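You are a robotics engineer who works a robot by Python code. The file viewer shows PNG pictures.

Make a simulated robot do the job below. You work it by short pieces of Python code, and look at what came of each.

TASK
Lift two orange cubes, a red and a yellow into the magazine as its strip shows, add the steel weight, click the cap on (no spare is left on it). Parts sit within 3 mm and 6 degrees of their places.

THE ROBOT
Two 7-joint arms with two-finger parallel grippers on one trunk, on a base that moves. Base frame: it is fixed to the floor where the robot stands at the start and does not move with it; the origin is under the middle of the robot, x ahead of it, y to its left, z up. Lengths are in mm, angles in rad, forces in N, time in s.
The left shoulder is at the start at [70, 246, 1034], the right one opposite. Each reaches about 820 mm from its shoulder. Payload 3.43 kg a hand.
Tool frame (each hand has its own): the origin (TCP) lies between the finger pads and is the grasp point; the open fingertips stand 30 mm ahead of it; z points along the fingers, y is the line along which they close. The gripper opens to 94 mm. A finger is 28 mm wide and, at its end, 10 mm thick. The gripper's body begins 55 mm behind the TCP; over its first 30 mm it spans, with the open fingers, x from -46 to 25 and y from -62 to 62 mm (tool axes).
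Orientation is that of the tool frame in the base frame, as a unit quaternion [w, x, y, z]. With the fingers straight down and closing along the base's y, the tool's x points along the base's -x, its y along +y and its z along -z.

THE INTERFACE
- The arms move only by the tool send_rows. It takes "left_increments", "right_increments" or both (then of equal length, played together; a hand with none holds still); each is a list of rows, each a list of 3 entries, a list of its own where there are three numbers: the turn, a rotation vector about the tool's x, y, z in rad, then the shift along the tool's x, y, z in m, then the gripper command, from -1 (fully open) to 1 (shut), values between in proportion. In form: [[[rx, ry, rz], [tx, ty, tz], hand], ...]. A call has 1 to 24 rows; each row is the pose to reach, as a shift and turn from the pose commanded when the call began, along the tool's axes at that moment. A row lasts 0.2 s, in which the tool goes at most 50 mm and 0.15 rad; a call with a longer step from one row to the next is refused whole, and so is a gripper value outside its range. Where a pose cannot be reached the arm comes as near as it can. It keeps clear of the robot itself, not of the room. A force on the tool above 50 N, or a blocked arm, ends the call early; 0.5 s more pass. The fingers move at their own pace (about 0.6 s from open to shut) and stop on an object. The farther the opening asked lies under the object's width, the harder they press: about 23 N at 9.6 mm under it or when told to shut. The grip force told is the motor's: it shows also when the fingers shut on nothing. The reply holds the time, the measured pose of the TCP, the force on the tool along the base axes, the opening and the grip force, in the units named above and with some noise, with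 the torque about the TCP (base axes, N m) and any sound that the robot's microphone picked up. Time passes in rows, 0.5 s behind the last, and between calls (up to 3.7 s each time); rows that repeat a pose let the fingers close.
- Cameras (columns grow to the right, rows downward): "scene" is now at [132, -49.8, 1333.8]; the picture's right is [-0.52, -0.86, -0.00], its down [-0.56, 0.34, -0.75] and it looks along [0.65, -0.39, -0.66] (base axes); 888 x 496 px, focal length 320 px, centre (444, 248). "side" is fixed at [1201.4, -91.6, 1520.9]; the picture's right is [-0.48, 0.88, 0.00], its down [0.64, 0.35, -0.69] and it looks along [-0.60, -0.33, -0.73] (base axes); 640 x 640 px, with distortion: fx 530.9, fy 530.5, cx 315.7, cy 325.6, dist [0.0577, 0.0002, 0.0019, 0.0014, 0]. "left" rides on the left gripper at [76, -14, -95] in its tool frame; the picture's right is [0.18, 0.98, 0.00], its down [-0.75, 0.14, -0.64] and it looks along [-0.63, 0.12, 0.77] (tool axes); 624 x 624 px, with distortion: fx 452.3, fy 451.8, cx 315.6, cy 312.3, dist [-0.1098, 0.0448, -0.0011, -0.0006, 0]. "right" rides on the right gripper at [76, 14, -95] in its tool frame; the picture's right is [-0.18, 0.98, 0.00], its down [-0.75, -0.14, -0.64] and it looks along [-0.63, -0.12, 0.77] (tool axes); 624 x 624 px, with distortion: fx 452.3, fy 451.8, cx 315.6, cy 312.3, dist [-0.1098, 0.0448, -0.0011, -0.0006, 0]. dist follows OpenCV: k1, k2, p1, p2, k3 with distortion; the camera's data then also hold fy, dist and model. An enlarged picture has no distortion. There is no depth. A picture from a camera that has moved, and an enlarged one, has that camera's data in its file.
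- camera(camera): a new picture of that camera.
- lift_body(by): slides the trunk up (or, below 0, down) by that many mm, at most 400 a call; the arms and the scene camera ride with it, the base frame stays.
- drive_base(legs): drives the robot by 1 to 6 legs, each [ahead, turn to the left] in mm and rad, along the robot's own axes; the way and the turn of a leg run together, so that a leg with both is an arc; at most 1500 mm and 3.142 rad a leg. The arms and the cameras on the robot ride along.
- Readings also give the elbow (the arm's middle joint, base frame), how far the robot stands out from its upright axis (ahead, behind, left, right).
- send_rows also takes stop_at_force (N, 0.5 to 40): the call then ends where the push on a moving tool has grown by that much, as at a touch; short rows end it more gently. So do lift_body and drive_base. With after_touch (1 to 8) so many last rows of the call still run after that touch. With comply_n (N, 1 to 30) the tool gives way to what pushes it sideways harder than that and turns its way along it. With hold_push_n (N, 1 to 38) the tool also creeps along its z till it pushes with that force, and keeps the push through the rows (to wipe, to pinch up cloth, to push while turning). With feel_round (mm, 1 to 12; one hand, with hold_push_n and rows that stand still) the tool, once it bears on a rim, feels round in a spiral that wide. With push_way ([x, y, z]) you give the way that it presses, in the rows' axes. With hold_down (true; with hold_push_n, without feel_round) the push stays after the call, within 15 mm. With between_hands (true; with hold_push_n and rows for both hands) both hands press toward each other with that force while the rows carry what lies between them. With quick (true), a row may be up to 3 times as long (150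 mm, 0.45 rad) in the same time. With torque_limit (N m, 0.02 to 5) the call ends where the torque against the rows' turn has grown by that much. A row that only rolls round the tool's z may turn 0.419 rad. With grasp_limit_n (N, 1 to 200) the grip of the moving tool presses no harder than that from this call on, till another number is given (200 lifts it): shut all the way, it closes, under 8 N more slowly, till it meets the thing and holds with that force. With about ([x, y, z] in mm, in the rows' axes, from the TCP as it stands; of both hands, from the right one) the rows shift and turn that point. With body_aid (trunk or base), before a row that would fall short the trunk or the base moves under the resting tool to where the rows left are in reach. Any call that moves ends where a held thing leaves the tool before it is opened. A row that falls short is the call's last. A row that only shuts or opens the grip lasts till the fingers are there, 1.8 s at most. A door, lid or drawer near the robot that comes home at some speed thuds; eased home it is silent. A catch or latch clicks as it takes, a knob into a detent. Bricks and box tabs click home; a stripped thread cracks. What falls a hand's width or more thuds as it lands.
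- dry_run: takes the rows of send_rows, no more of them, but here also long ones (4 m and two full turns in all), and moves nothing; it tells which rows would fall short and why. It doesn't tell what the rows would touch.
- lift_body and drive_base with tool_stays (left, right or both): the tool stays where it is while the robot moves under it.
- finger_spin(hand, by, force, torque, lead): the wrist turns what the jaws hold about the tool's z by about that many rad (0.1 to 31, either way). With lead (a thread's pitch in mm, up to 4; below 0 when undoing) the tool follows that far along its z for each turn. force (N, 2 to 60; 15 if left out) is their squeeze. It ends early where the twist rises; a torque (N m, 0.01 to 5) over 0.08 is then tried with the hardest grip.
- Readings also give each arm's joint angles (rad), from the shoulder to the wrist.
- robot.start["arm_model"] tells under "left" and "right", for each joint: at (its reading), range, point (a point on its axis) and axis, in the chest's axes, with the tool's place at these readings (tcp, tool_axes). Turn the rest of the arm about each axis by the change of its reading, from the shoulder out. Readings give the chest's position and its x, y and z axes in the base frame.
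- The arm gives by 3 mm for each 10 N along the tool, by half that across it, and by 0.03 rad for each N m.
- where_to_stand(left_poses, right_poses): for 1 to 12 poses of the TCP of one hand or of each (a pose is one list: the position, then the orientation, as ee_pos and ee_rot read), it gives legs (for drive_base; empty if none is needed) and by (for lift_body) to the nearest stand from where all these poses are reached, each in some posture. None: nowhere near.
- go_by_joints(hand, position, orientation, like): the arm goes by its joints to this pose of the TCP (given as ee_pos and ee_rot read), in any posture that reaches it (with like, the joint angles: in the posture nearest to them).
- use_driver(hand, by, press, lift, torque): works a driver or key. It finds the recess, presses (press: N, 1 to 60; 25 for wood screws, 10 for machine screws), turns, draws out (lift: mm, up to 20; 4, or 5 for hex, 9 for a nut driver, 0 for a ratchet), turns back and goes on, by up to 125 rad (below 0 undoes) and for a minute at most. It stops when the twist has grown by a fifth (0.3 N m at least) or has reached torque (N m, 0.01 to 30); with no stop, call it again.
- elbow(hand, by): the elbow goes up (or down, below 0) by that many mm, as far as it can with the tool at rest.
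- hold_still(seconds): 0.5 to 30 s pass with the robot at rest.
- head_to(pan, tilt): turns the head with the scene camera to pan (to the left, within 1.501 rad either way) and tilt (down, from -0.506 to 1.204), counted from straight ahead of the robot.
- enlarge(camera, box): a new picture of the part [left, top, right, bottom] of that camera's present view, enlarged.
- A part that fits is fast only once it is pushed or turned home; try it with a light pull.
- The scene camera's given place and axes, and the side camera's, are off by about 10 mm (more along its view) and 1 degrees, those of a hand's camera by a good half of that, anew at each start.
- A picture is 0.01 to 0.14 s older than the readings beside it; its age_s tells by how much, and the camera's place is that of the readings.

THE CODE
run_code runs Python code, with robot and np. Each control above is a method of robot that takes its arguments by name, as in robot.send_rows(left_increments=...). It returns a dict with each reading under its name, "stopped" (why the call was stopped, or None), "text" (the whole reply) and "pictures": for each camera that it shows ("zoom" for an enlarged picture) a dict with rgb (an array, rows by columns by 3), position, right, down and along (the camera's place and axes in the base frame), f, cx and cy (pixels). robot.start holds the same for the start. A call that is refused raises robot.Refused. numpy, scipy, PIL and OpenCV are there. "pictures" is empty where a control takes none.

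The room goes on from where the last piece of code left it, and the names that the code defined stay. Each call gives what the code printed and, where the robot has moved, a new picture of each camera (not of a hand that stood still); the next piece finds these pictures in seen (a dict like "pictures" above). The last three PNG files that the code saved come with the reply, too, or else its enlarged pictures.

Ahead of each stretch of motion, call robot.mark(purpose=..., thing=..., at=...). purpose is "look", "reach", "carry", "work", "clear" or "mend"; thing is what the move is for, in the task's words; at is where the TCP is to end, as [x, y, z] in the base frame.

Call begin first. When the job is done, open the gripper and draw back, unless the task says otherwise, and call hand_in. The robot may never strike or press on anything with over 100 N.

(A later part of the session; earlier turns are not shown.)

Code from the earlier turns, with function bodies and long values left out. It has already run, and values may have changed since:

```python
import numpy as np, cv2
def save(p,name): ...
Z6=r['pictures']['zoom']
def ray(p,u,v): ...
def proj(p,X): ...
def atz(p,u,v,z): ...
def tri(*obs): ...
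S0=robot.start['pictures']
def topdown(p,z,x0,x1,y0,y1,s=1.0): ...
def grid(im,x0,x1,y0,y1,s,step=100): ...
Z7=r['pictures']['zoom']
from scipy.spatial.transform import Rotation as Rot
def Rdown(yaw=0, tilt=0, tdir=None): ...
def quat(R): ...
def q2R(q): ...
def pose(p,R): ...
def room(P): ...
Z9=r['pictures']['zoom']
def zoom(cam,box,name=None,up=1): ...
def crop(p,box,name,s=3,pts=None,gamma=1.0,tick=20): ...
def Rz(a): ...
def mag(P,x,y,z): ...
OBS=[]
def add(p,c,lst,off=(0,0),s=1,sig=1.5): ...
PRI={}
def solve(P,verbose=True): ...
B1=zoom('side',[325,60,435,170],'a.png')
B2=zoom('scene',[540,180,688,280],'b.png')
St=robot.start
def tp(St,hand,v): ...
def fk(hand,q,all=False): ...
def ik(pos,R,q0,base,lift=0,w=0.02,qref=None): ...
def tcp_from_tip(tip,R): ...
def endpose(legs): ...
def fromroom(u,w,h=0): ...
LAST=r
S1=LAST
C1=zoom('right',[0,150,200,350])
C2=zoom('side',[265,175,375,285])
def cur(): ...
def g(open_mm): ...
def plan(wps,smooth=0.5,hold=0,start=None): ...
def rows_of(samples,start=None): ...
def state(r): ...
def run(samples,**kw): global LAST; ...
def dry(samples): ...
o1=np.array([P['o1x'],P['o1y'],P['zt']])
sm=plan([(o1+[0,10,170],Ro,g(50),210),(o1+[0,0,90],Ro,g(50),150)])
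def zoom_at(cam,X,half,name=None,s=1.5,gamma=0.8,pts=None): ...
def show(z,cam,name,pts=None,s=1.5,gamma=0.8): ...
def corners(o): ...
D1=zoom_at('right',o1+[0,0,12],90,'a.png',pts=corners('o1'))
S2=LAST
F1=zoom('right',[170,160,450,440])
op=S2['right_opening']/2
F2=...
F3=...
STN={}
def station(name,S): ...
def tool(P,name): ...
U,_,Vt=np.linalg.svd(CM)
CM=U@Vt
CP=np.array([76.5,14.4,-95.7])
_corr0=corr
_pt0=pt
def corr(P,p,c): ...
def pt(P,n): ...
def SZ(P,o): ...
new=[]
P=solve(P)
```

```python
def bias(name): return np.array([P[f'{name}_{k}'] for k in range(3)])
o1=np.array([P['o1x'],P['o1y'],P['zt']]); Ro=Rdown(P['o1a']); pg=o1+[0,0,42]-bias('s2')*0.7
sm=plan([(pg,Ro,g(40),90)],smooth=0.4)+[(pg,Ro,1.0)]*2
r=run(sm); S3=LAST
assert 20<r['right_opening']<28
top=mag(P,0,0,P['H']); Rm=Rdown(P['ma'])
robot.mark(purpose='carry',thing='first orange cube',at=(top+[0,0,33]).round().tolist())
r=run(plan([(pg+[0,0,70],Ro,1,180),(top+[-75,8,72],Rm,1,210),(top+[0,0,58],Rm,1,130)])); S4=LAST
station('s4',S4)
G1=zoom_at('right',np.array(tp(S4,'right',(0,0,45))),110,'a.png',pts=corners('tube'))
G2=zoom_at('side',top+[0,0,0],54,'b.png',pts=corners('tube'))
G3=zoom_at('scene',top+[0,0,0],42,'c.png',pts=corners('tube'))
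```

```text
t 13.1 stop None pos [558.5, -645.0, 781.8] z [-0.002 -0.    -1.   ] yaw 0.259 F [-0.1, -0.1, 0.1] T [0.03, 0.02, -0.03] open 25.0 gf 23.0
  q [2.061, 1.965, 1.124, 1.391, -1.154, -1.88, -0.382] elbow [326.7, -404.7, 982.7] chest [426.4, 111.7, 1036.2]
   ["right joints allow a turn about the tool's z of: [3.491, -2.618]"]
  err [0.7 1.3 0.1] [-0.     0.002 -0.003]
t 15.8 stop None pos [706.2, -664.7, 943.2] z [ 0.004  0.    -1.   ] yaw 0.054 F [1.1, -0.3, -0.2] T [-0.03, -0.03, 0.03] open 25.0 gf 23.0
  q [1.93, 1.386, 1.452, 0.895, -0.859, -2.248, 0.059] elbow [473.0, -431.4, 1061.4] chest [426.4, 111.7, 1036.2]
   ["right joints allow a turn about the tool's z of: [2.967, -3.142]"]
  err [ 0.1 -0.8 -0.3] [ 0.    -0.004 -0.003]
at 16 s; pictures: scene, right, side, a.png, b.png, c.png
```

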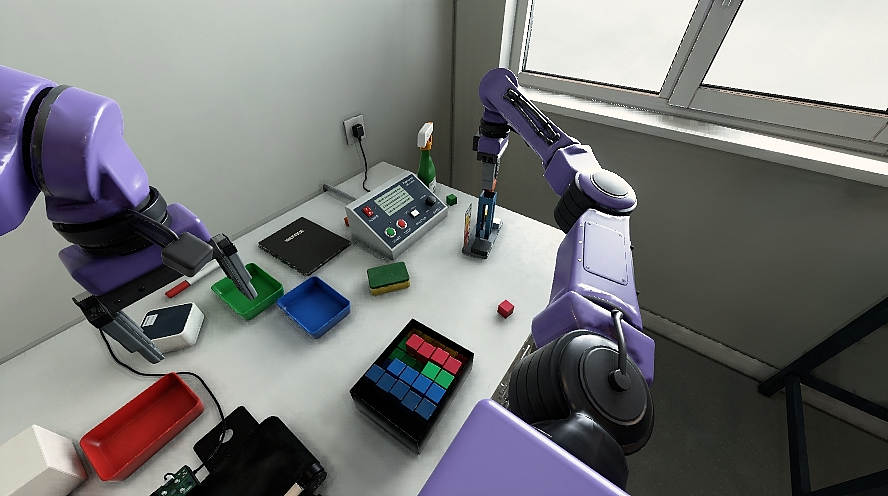

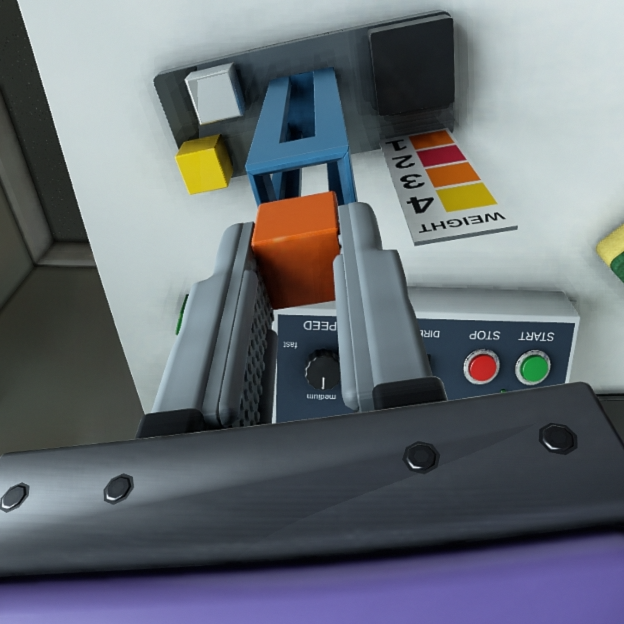

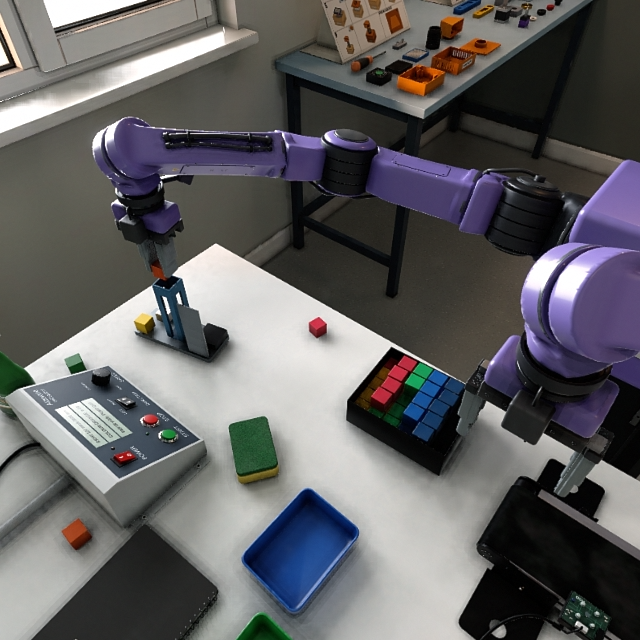

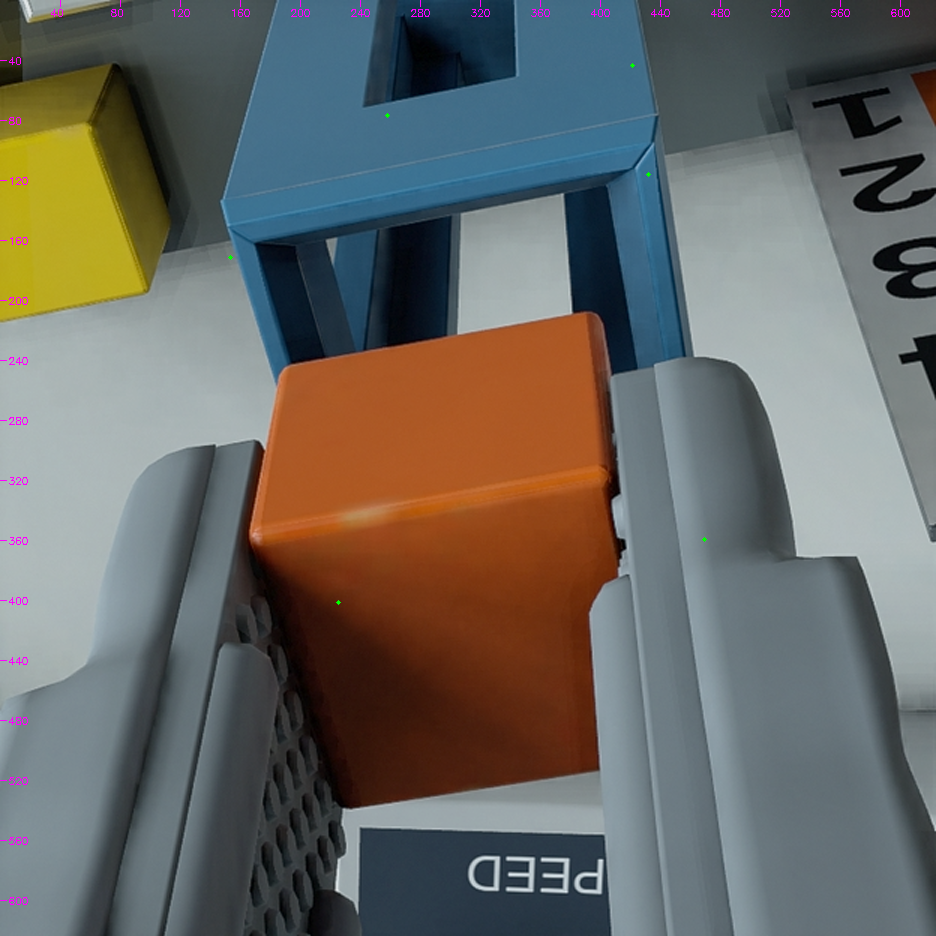

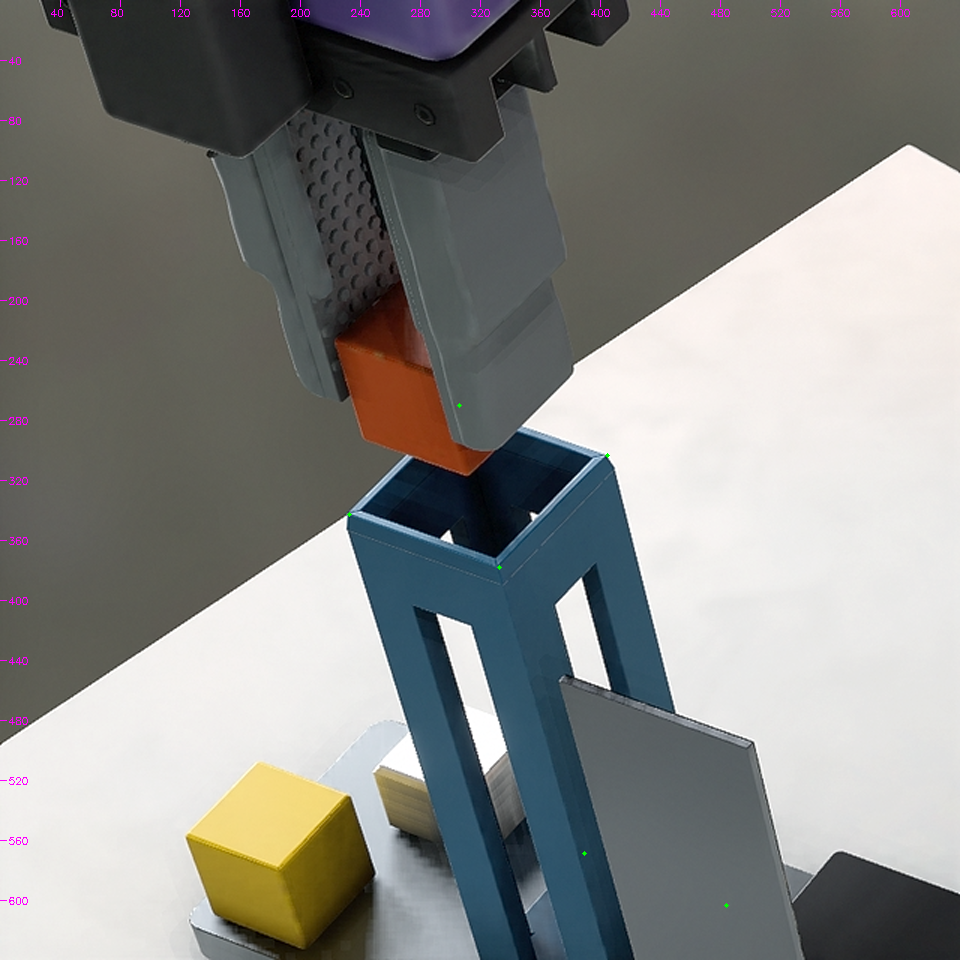

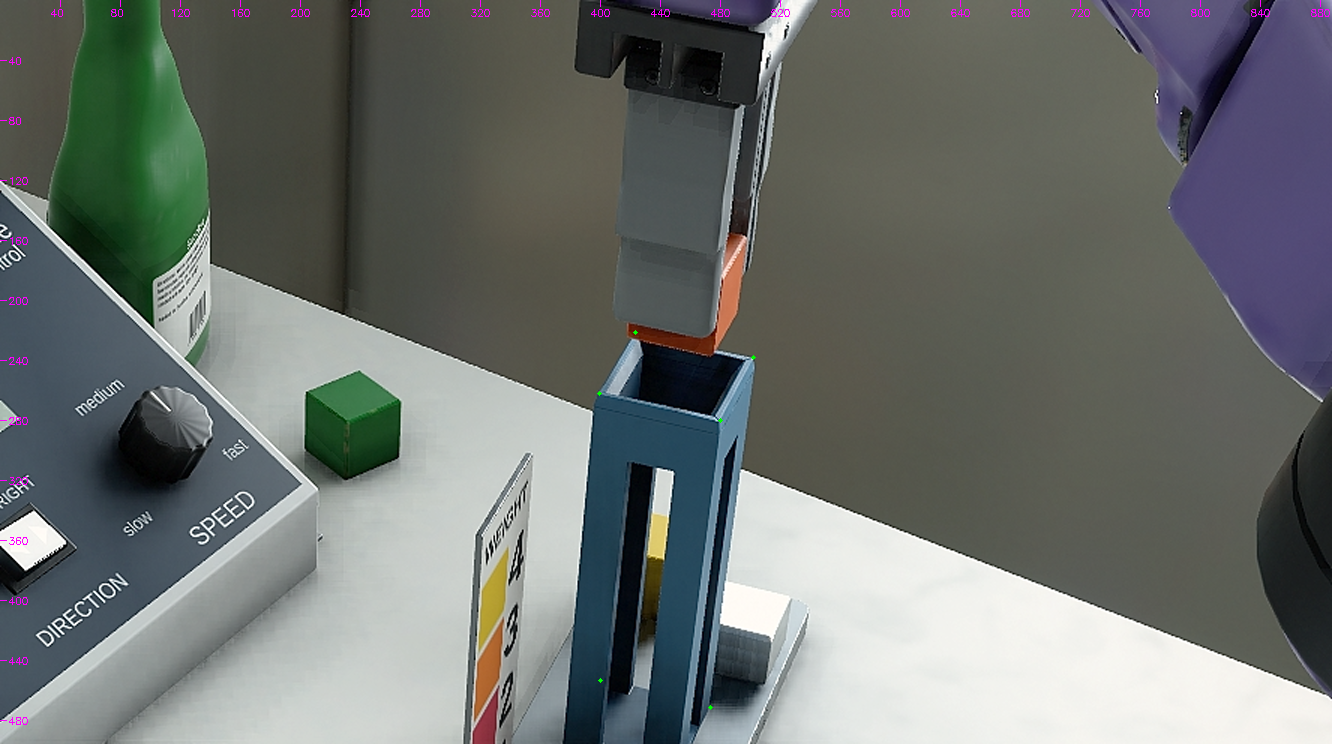

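```python
def held(o,z=29.5,pitch=0.,x=0.):
    P.update({o+'hx':x,o+'hy':0.,o+'hz':z,o+'hra':0.,o+'hpa':pitch,o+'hya':0.})
    PRI.update({o+'hx':(x,3),o+'hy':(0,0.4),o+'hz':(z,2),o+'hra':(0,0.01),o+'hpa':(pitch,0.03),o+'hya':(0,0.01)})
held('o1')
h=lambda *a:('held','s4','o1')+a
add(G1,'s4',[(('tube',-1,-1,1),(229,227)),(('tube',-1,1,1),(654,142)),(h(-1,-1,0),(281,366)),(h(-1,1,0),(599,309)),(h(-1,-1,1),(250,541)),(h(-1,1,1),(610,470)),(h(1,-1,1),(346,810)),
   (('fin','s4',1,-1),(260,439)),(('fin','s4',1,1),(611,375)),(('y',-1,1,0),(118,62)),(('y',-1,1,1),(92,125)),(('y',1,1,1),(149,294))],(0,0),1.5,2)
add(G2,'side',[(h(1,-1,1),(335,339)),(h(1,-1,0),(363,441)),(h(1,1,0),(470,476)),(('fin','s4',-1,-1),(340,402)),(('fin','s4',-1,1),(455,444))],(0,0),1.5,1.5)
add(G3,'scene',[(h(1,1,0),(628,337)),(h(-1,1,0),(713,356)),(h(-1,-1,1),(748,235)),(('tube',1,1,1),(599,393)),(('tube',-1,1,1),(719,420)),(('tube',-1,-1,1),(753,357))],(0,0),1.5,1.5)
P=solve(P)
def heldc(st,o):
    t,R=tool(P,st); return t+R@np.array([P[o+'hx'],P[o+'hy'],P[o+'hz']]), R@Rot.from_rotvec([P[o+'hra'],P[o+'hpa'],P[o+'hya']]).as_matrix()
c,Rc=heldc('s4','o1'); print('cube - mouth',c-mag(P,0,0,P['H']),Rot.from_matrix(Rc@Rdown(P['ma']).T).as_rotvec())
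G4=zoom('right',[140,40,300,200]); show(G4,'s4','a.png',corners('w')+corners('y')+corners('tube'),gamma=0.6)
G5=zoom('right',[330,0,530,200]); show(G5,'s4','b.png',corners('cap')+corners('tube'),gamma=0.5)
```

```text
rms 0.6 bad []
zt=739.7±0.8, mx=705.7±0.6, my=-663.7±0.6, ma=0.057±0.004, pt=12.0±0.3, H=133.8±0.4, tw=18.1±0.1, tb=18.9±0.1, sx=31.2±0.4, sy0=40.0±0.4, sy1=83.9±0.4, sh=123.8±0.5, cx=-11.9±0.3, cy=63.2±0.2, ca=0.057±0.005, cw=22.2±0.1, ch=13.7±0.3, wx=-19.5±0.3, wy=-50.4±0.3, wa=0.056±0.009, ww=12.9±0.1, wh=18.9±0.3, yx=18.6±0.4, yy=-69.8±0.3, ya=0.058±0.009, c=25.3±0.1, o1x=558.8±0.5, o1y=-645.8±0.5, o1a=0.262±0.006, rx=568.5±0.6, ry=-434.6±0.5, ra=-0.401±0.006, o2x=1086.6±1.3, o2y=-546.3±1.3, o2a=-0.283±0.012, scene0=5.4±1.5, scene1=6.8±1.3, scene2=-13.7±1.9, scene3=18.2±1.5, scene4=-9.1±1.7, scene5=-10.2±1.6, side0=1.6±2.1, side1=-3.2±1.7, side2=5.1±2.3, side3=-4.2±1.7, side4=-3.8±1.9, side5=4.5±1.6, right0=2.7±0.3, right1=-1.6±0.4, right2=-1.9±0.6, right3=-6.4±2.3, right4=5.2±2.1, right5=12.3±1.9, left0=0.0±4.0, left1=0.0±4.0, left2=0.0±7.0, left3=0.0±8.0, left4=-0.0±8.0, left5=0.0±8.0, fx=13.7±0.1, fg=1.0±0.1, fz=30.0±0.4, s0_0=-0.1±0.7, s0_1=-0.4±0.6, s0_2=0.5±0.7, s0_3=-1.1±2.0, s0_4=-2.6±2.3, s0_5=-2.0±2.0, s1_0=0.7±0.7, s1_1=-1.0±0.7, s1_2=-0.3±0.7, s1_3=0.3±2.1, s1_4=-0.6±2.5, s1_5=2.7±2.5, s2_0=1.4±0.5, s2_1=0.6±0.5, s2_2=-0.1±0.6, s2_3=-0.0±3.0, s2_4=0.4±2.8, s2_5=0.5±2.6, s4_0=0.6±0.6, s4_1=-0.1±0.6, s4_2=-0.0±0.6, s4_3=0.7±2.4, s4_4=0.1±2.6, s4_5=-0.9±3.1, o1hx=1.2±0.2, o1hy=0.1±0.1, o1hz=28.3±0.5, o1hra=-0.000±0.006, o1hpa=-0.003±0.008, o1hya=-0.005±0.006
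cube - mouth [-0.011 -1.05  29.324] [ 0.001 -0.007  0.001]
at 16 s; pictures: a.png, b.png
```

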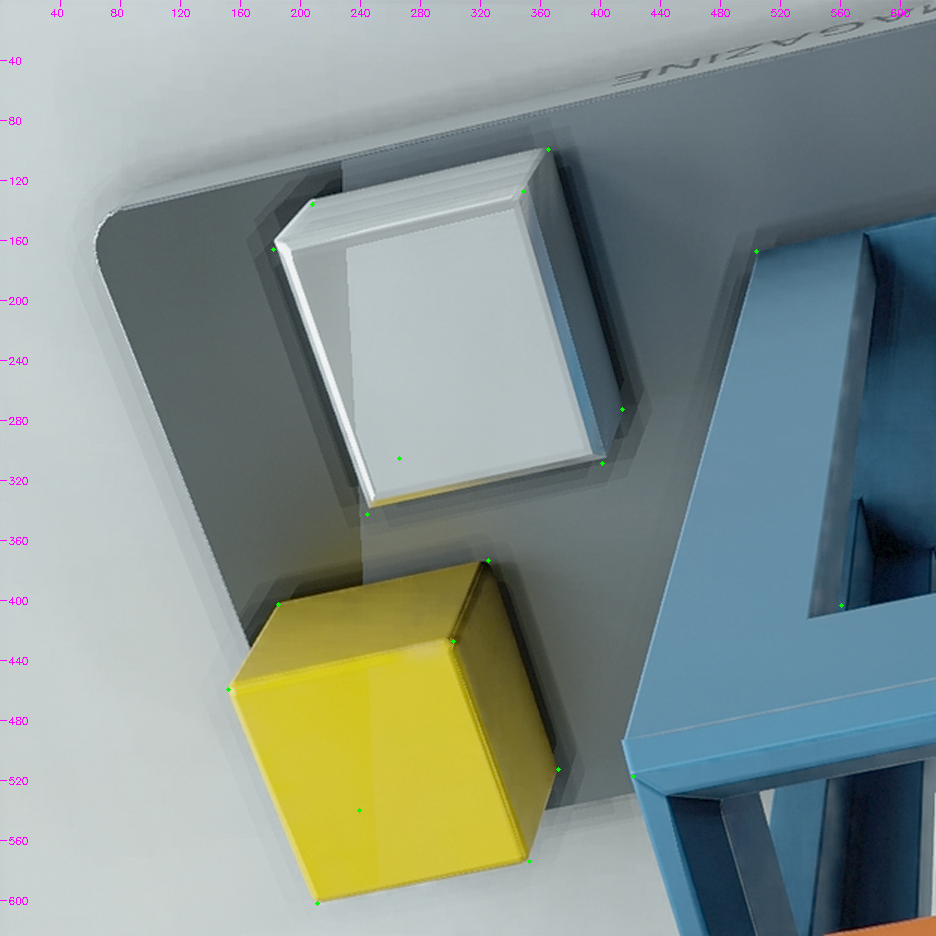

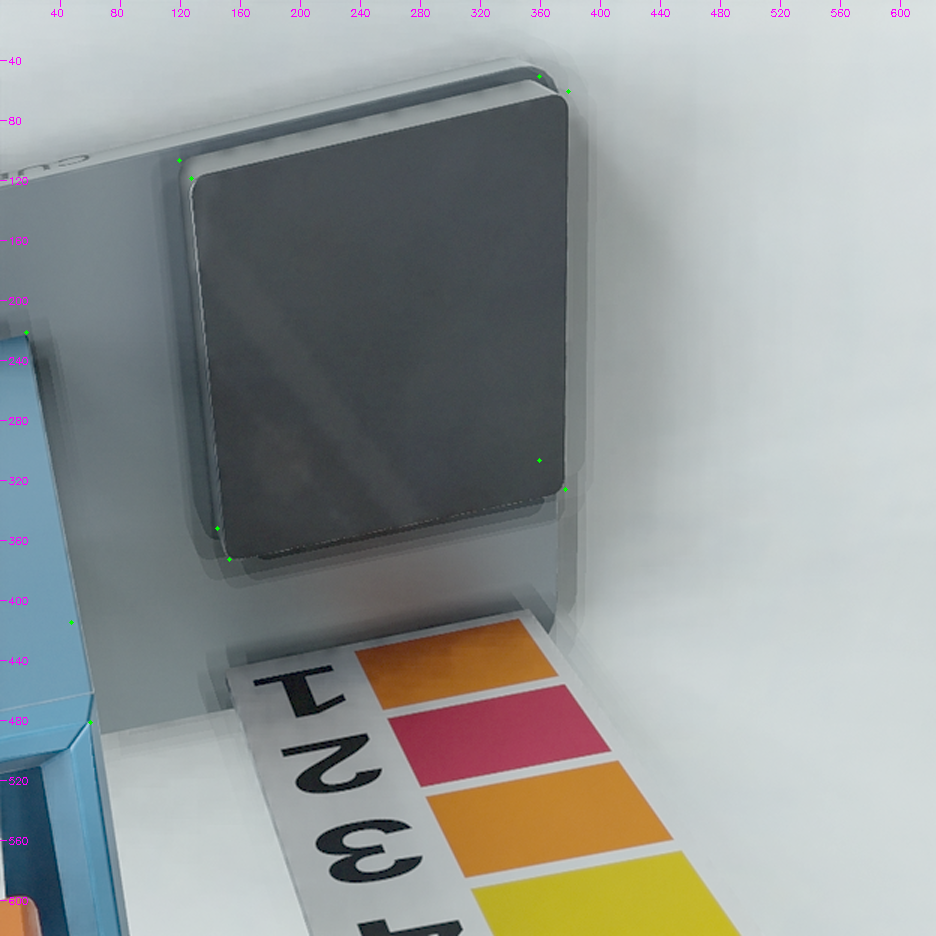

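```python
def insert(st,o,tipgap=2.2,force=6,low=30.,Rt=None):
    """lower the held part into the mouth; low: how far the lowest finger point lies under the TCP"""
    c,Rc=heldc(st,o); t,R=tool(P,st); top=mag(P,0,0,P['H']); p,Rr=cur()
    dR=Rot.from_matrix((Rdown(P['ma']) if Rt is None else Rt)@Rc.T); 
    d=top-(t+dR.apply(c-t)); dz=top[2]+tipgap+low-t[2]
    Rn=dR.as_matrix()@Rr
    sm=plan([(p+[d[0],d[1],dz*0.35],Rn,1,25),(p+[d[0],d[1],dz],Rn,1,25)],smooth=0.2)
    print('shift',d[:2].round(1),round(dz,1),dR.as_rotvec().round(3))
    return run(sm,stop_at_force=force)
r=insert('s4','o1')
assert r['stopped'] is None
p,R=cur()
robot.mark(purpose='clear',thing='first orange cube',at=(p+[0,0,25]).round().tolist())
r=run([(p,R,g(48))]*2)
rd=np.array([P['rx'],P['ry'],P['zt']]); Rr_=Rdown(P['ra'])
robot.mark(purpose='reach',thing='red cube',at=(rd+[0,0,42]).round().tolist())
p,R=cur()
r=run(plan([(p+[0,0,25],R,g(48),120),(p+[-70,90,25],Rdown(-0.12),g(48),210),(rd+[0,0,150],Rr_,g(48),210),(rd+[0,0,88],Rr_,g(48),150)])); S5=LAST; station('s5',S5)
K1=zoom_at('right',rd+[0,0,12],90); show(K1,'s5','a.png',corners('r'))
K2=zoom_at('scene',mag(P,0,0,60),42,'b.png')
```

```text
shift [0.2 1.1] -25.4 [-0.001  0.007 -0.001]
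t 17.7 stop None pos [706.0, -663.9, 917.5] z [-0.004 -0.002 -1.   ] yaw 0.054 F [-0.2, -0.5, 0.4] T [-0.01, 0.0, 0.01] open 25.0 gf 23.2
  q [1.888, 1.41, 1.421, 0.935, -0.885, -2.154, 0.019] elbow [464.1, -431.9, 1056.4] chest [426.5, 111.7, 1036.2]
   ["right joints allow a turn about the tool's z of: [2.967, -2.967]"]
  err [-0.4 -0.3 -0.3] [-0.001  0.001  0.001]
t 18.5 stop None pos [706.0, -664.2, 917.1] z [-0.004 -0.    -1.   ] yaw 0.054 F [0.1, 0.0, -0.8] T [-0.01, 0.01, 0.01] open 47.9 gf 0.1
  q [1.888, 1.41, 1.421, 0.934, -0.885, -2.152, 0.017] elbow [464.1, -431.9, 1056.4] chest [426.5, 111.7, 1036.2]
   ["right joints allow a turn about the tool's z of: [2.967, -2.967]", 'heard: thud']
  err [ 0.  -0.3 -0.4] [ 0.002  0.    -0.   ]
t 21.5 stop None pos [568.2, -433.7, 828.9] z [-0.002 -0.002 -1.   ] yaw -0.401 F [-0.2, 0.5, 0.0] T [0.02, 0.02, -0.01] open 47.9 gf 0.0
  q [1.972, 2.309, 1.288, 2.29, -0.984, -2.197, 0.986] elbow [252.7, -343.4, 960.8] chest [426.4, 111.8, 1036.2]
   ["right joints allow a turn about the tool's z of: [2.269, -4.363]"]
  err [-0.3  0.9  1.2] [-0.002  0.002 -0.   ]
at 21 s; pictures: scene, right, side, a.png, b.png
```

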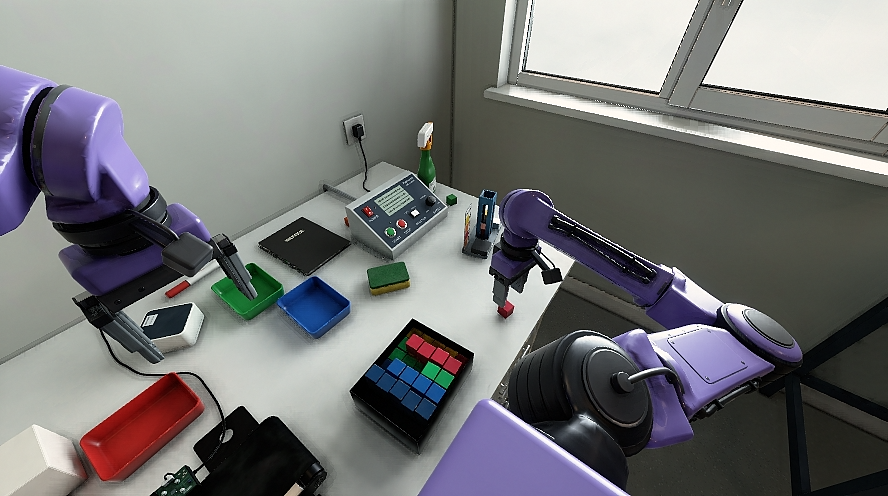

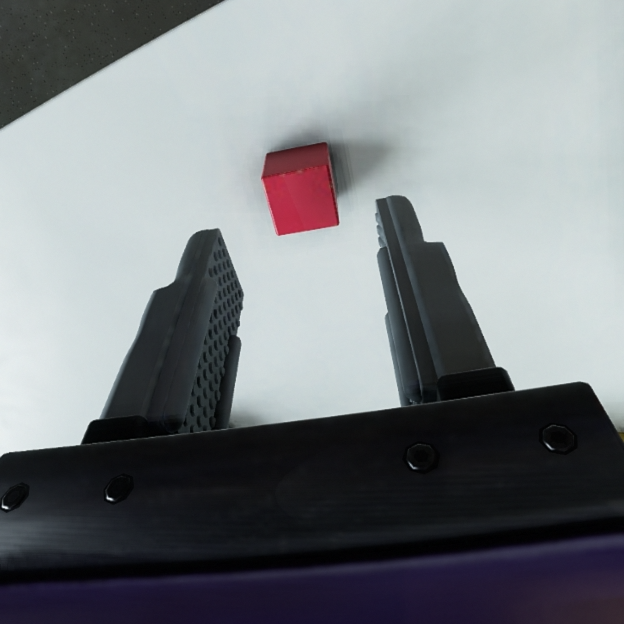

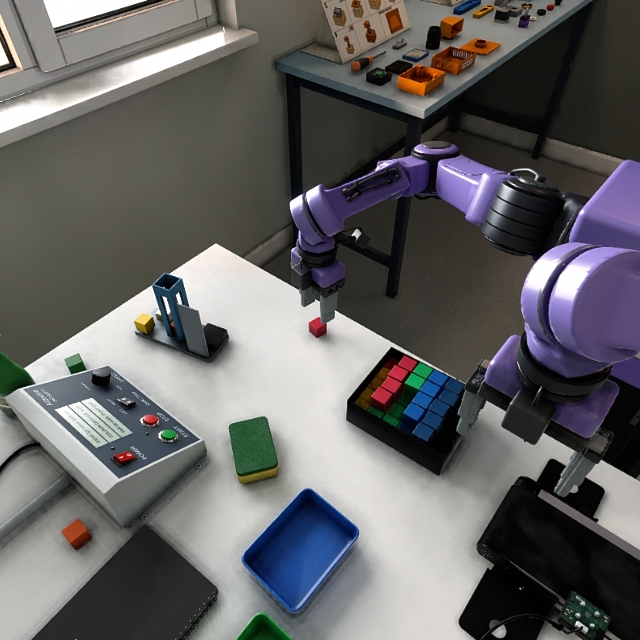

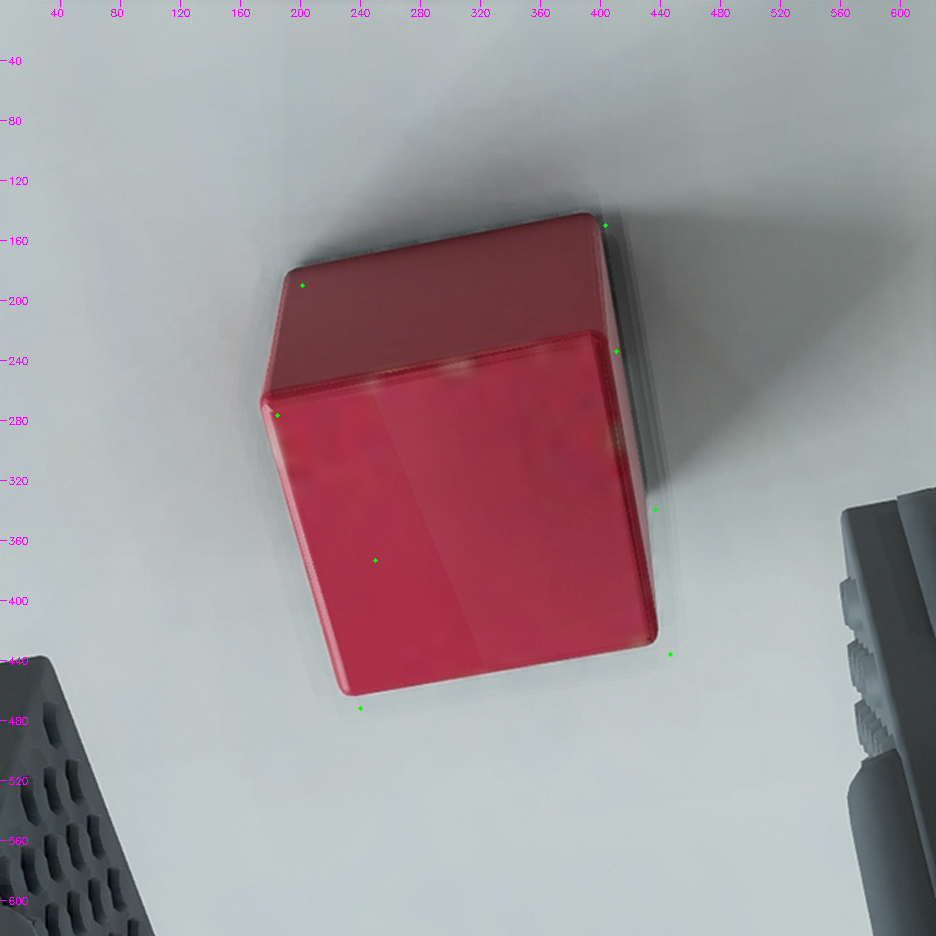

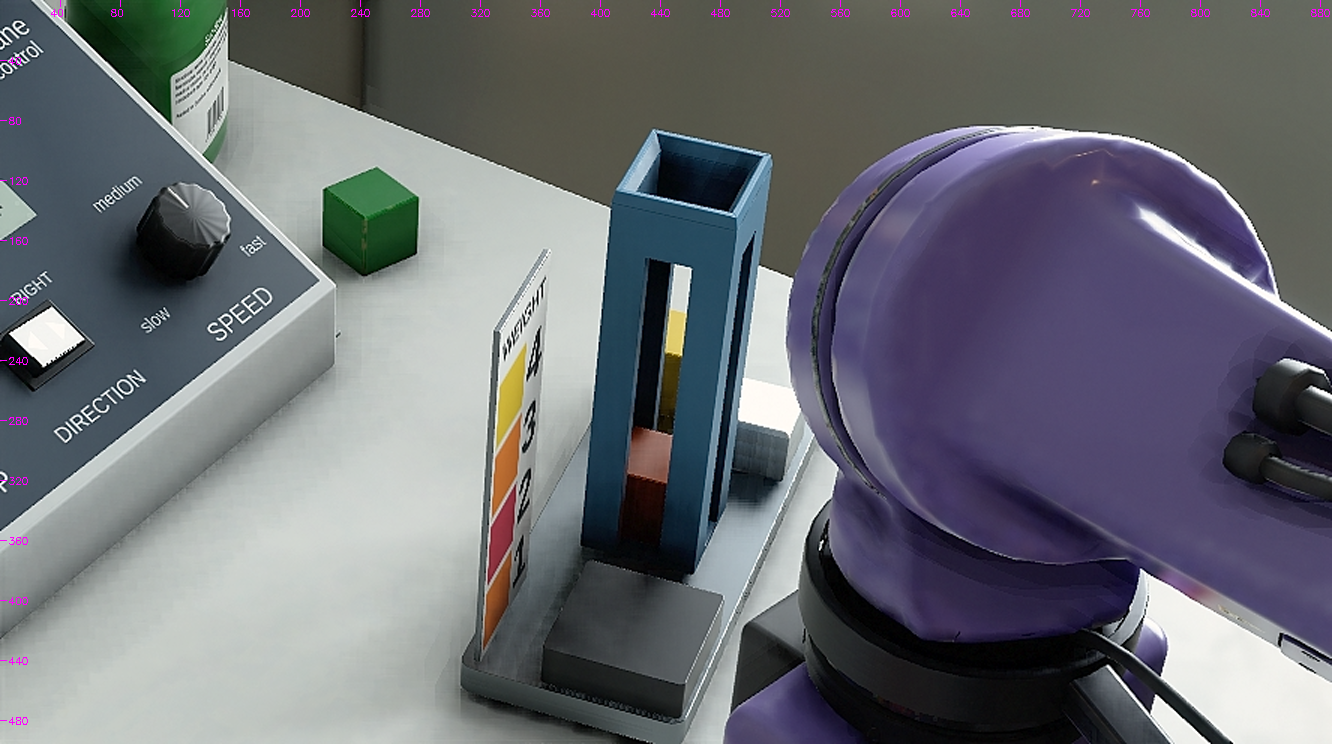

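```python
add(K1,'s5',[(('r',-1,-1,0),(287,270)),(('r',-1,1,0),(594,210)),(('r',-1,-1,1),(260,402)),(('r',-1,1,1),(602,337)),(('r',1,1,1),(659,643)),(('r',1,-1,1),(343,698)),(('fin','s5',1,-1),(46,655)),(('fin','s5',1,1),(842,510))],(0,0),1.5,2)
P=solve(P,False); print(P['rx'],P['ry'],P['ra'],bias('s5'))
rd=np.array([P['rx'],P['ry'],P['zt']]); Rr_=Rdown(P['ra']); pg=rd+[0,0,42]-bias('s5')
r=run(plan([(pg,Rr_,g(40),90)],smooth=0.4)+[(pg,Rr_,1.0)]*2); S6=LAST
assert 20<r['right_opening']<28
top=mag(P,0,0,P['H']); Rm=Rdown(P['ma'])
robot.mark(purpose='carry',thing='red cube',at=(top+[0,0,33]).round().tolist())
r=run(plan([(pg+[0,0,70],Rr_,1,180),(top+[-65,100,72],Rdown(-0.1),1,210),(top+[-12,20,66],Rm,1,210),(top+[0,0,55],Rm,1,110)])); S7=LAST
station('s7',S7); held('r',28.5)
def hcorners(st,o): return [pt(P,('held',st,o,a,b,t)) for a in(-1,1) for b in(-1,1) for t in (0,1)]
def look3(st,o):
    pts=corners('tube')+hcorners(st,o); top=mag(P,0,0,P['H'])
    a=zoom_at('right',heldc(st,o)[0]+[0,0,-12],110); show(a,st,'a.png',pts,gamma=0.7)
    b=zoom_at('side',top,54,'b.png',pts=pts,gamma=0.6); c=zoom_at('scene',top,42,'c.png',pts=pts,gamma=0.7)
    return a,b,c
L1,L2,L3=look3('s7','r')
```

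```text
568.1376190786127 -434.7201855481049 -0.40120506530916467 [ 1.182  0.114 -0.32 ]
t 23.5 stop None pos [566.5, -435.8, 781.9] z [-0.002  0.002 -1.   ] yaw -0.401 F [0.0, -0.2, -0.9] T [0.0, 0.01, 0.0] open 25.0 gf 23.5
  q [2.059, 2.365, 1.11, 2.265, -1.169, -2.119, 0.895] elbow [248.0, -330.8, 935.1] chest [427.3, 112.6, 1034.9]
   ["right joints allow a turn about the tool's z of: [2.269, -4.189]"]
  err [-0.5 -1.  -0.4] [0.002 0.002 0.001]
t 26.7 stop None pos [706.3, -660.4, 940.9] z [ 0.004 -0.002 -1.   ] yaw 0.054 F [-0.3, -0.1, -0.2] T [-0.02, 0.04, 0.03] open 25.0 gf 23.2
  q [1.927, 1.396, 1.454, 0.922, -0.859, -2.244, 0.072] elbow [473.0, -431.1, 1060.4] chest [427.4, 110.8, 1035.8]
   ["right joints allow a turn about the tool's z of: [2.967, -3.142]"]
  err [0.8 3.2 0.3] [-0.002 -0.004 -0.003]
at 27 s; pictures: scene, right, side, a.png, b.png, c.png
```

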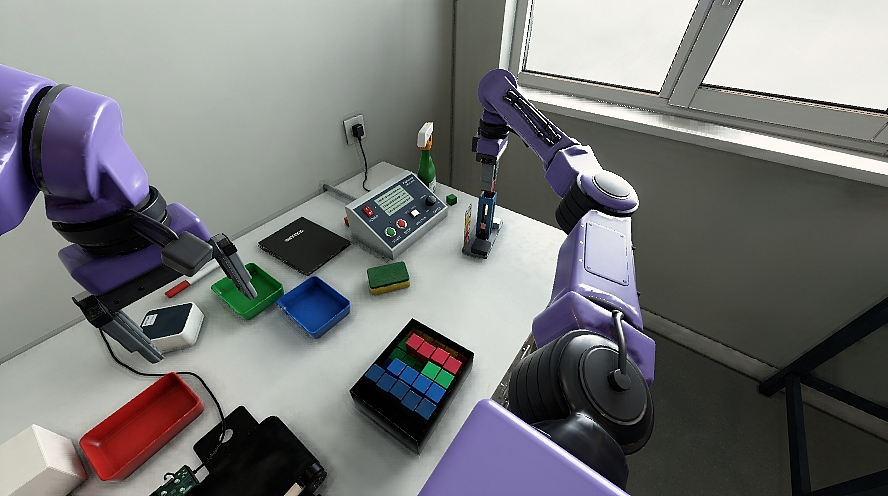

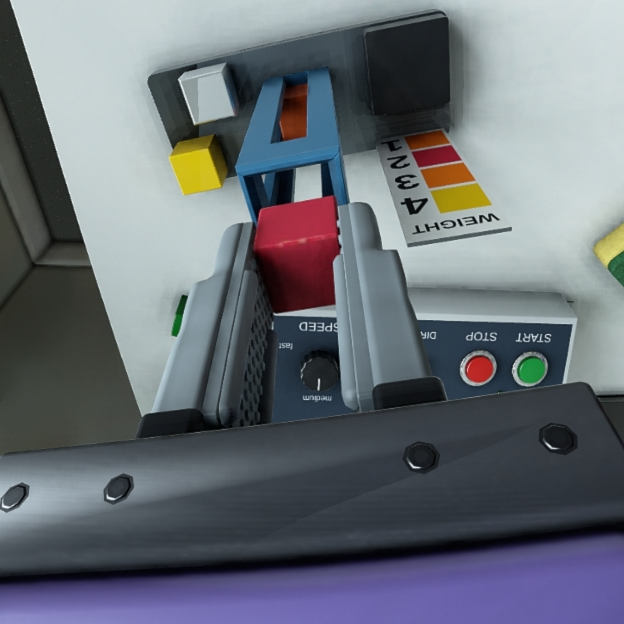

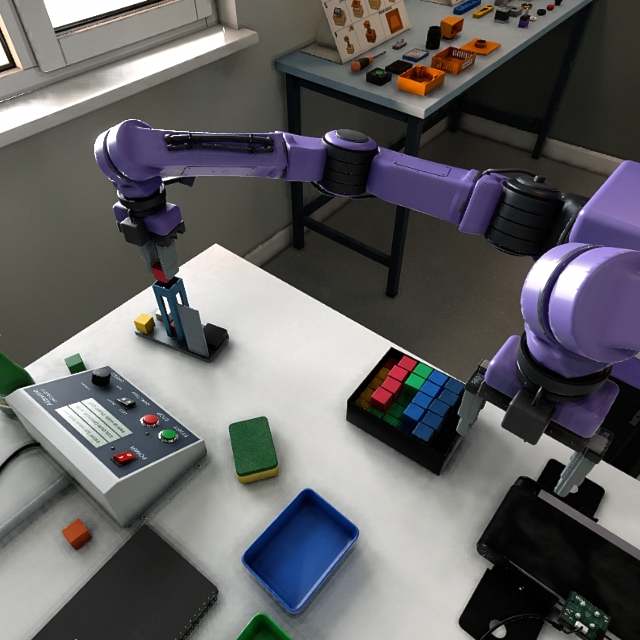

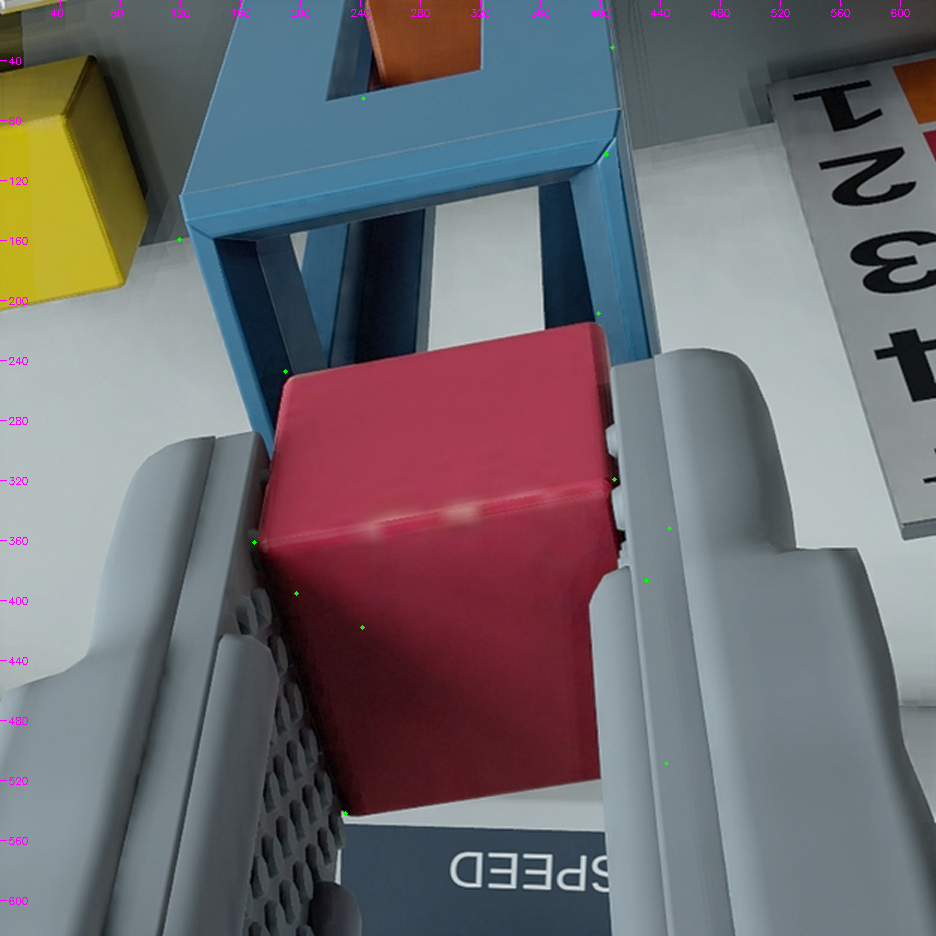

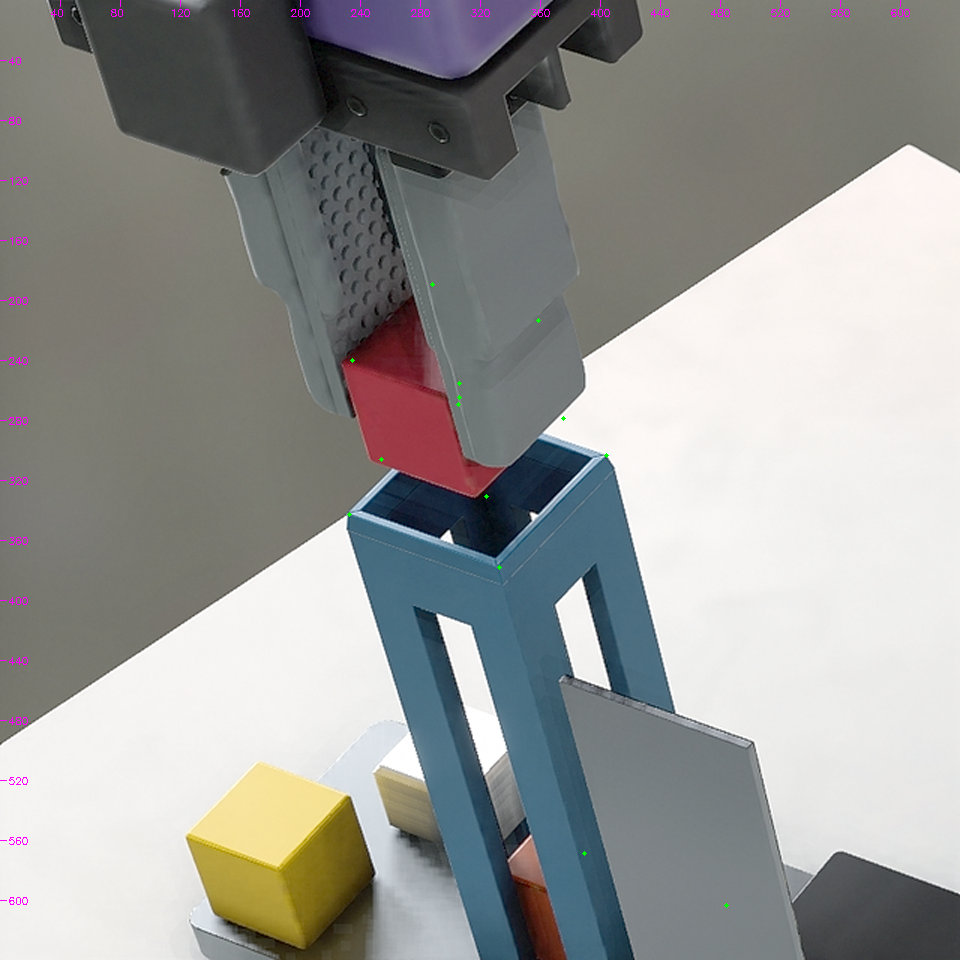

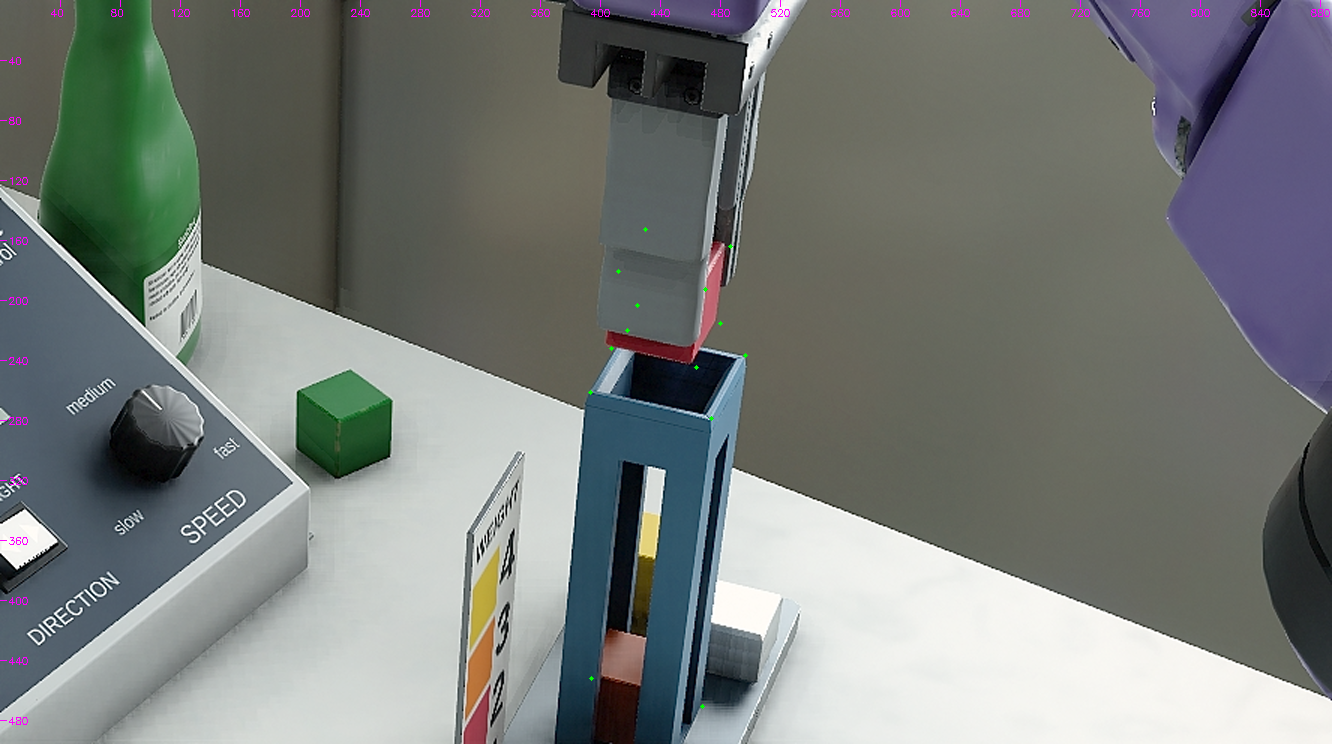

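```python
h=lambda *a:('held','s7','r')+a
add(L1,'s7',[(('tube',-1,-1,1),(187,225)),(('tube',-1,1,1),(614,138)),(h(-1,-1,0),(286,377)),(h(-1,1,0),(601,320)),(h(-1,-1,1),(257,548)),(h(-1,1,1),(611,483)),(h(1,-1,1),(350,819)),
   (('fin','s7',1,-1),(260,431)),(('fin','s7',1,1),(611,367)),(('y',-1,1,0),(94,54)),(('y',-1,1,1),(66,117)),(('y',1,1,1),(124,287))],(0,0),1.5,2)
add(L2,'side',[(h(1,-1,1),(342,361)),(h(1,-1,0),(371,461)),(h(1,1,0),(477,498)),(('fin','s7',-1,-1),(352,418)),(('fin','s7',-1,1),(468,460))],(0,0),1.5,1.5)
add(L3,'scene',[(h(1,1,0),(606,345)),(h(-1,1,0),(691,364)),(h(-1,-1,1),(725,244)),(('tube',1,1,1),(589,391)),(('tube',-1,1,1),(710,418)),(('tube',-1,-1,1),(745,355))],(0,0),1.5,1.5)
P=solve(P,False); print(bias('s7'),[round(P['r'+k],3) for k in('hx','hy','hz','hpa')],heldc('s7','r')[0]-mag(P,0,0,P['H']))
r=insert('s7','r')
assert r['stopped'] is None
p,R=cur()
robot.mark(purpose='clear',thing='red cube',at=(p+[0,0,25]).round().tolist())
r=run([(p,R,g(48))]*2)
M1=zoom_at('side',mag(P,0,0,60),54,'a.png',gamma=0.6)
# plan the far grasp: control box corners and the bottle
sd=corr(P,S0['side'],'side')
print(tri((corr(P,Z7,'side'),302,562),(corr(P,Z6,'scene'),309,145)),atz(corr(P,Z9,'side'),597,298,P['zt']),P['o2x'],P['o2y'])
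M2=zoom('scene',[330,110,500,270],'b.png')
```

```text
[ 0.857 -0.676  0.19 ] [np.float64(-0.519), np.float64(0.041), np.float64(28.419), np.float64(-0.008)] [ 2.561  2.297 27.075]
shift [-2.2 -2.3] -23.3 [-0.     0.012 -0.   ]
t 28.3 stop None pos [703.6, -664.7, 918.6] z [-0.004 -0.002 -1.   ] yaw 0.056 F [-1.2, 1.7, 0.9] T [0.05, -0.07, 0.05] open 25.0 gf 23.1
  q [1.89, 1.414, 1.426, 0.932, -0.883, -2.162, 0.017] elbow [464.7, -435.4, 1057.1] chest [427.4, 110.9, 1035.8]
   ["right joints allow a turn about the tool's z of: [2.967, -2.967]"]
  err [-0.5 -2.   1. ] [ 0.    -0.004  0.002]
t 29.0 stop None pos [703.1, -665.9, 917.1] z [-0.012 -0.004 -1.   ] yaw 0.056 F [0.2, -0.4, -0.8] T [-0.02, 0.0, 0.01] open 48.0 gf 0.1
  q [1.89, 1.41, 1.424, 0.93, -0.888, -2.166, 0.019] elbow [468.6, -431.7, 1054.6] chest [427.5, 110.9, 1035.8]
   ["right joints allow a turn about the tool's z of: [2.967, -2.967]"]
  err [-0.5 -1.2 -1.5] [-0.002  0.008 -0.   ]
(array([1045. , -496.4,  850.3]), [0.0, 0.0]) [1045.489 -498.022  740.124] 1085.2844085057566 -545.7016121317347
at 29 s; pictures: scene, right, side, a.png, b.png
```

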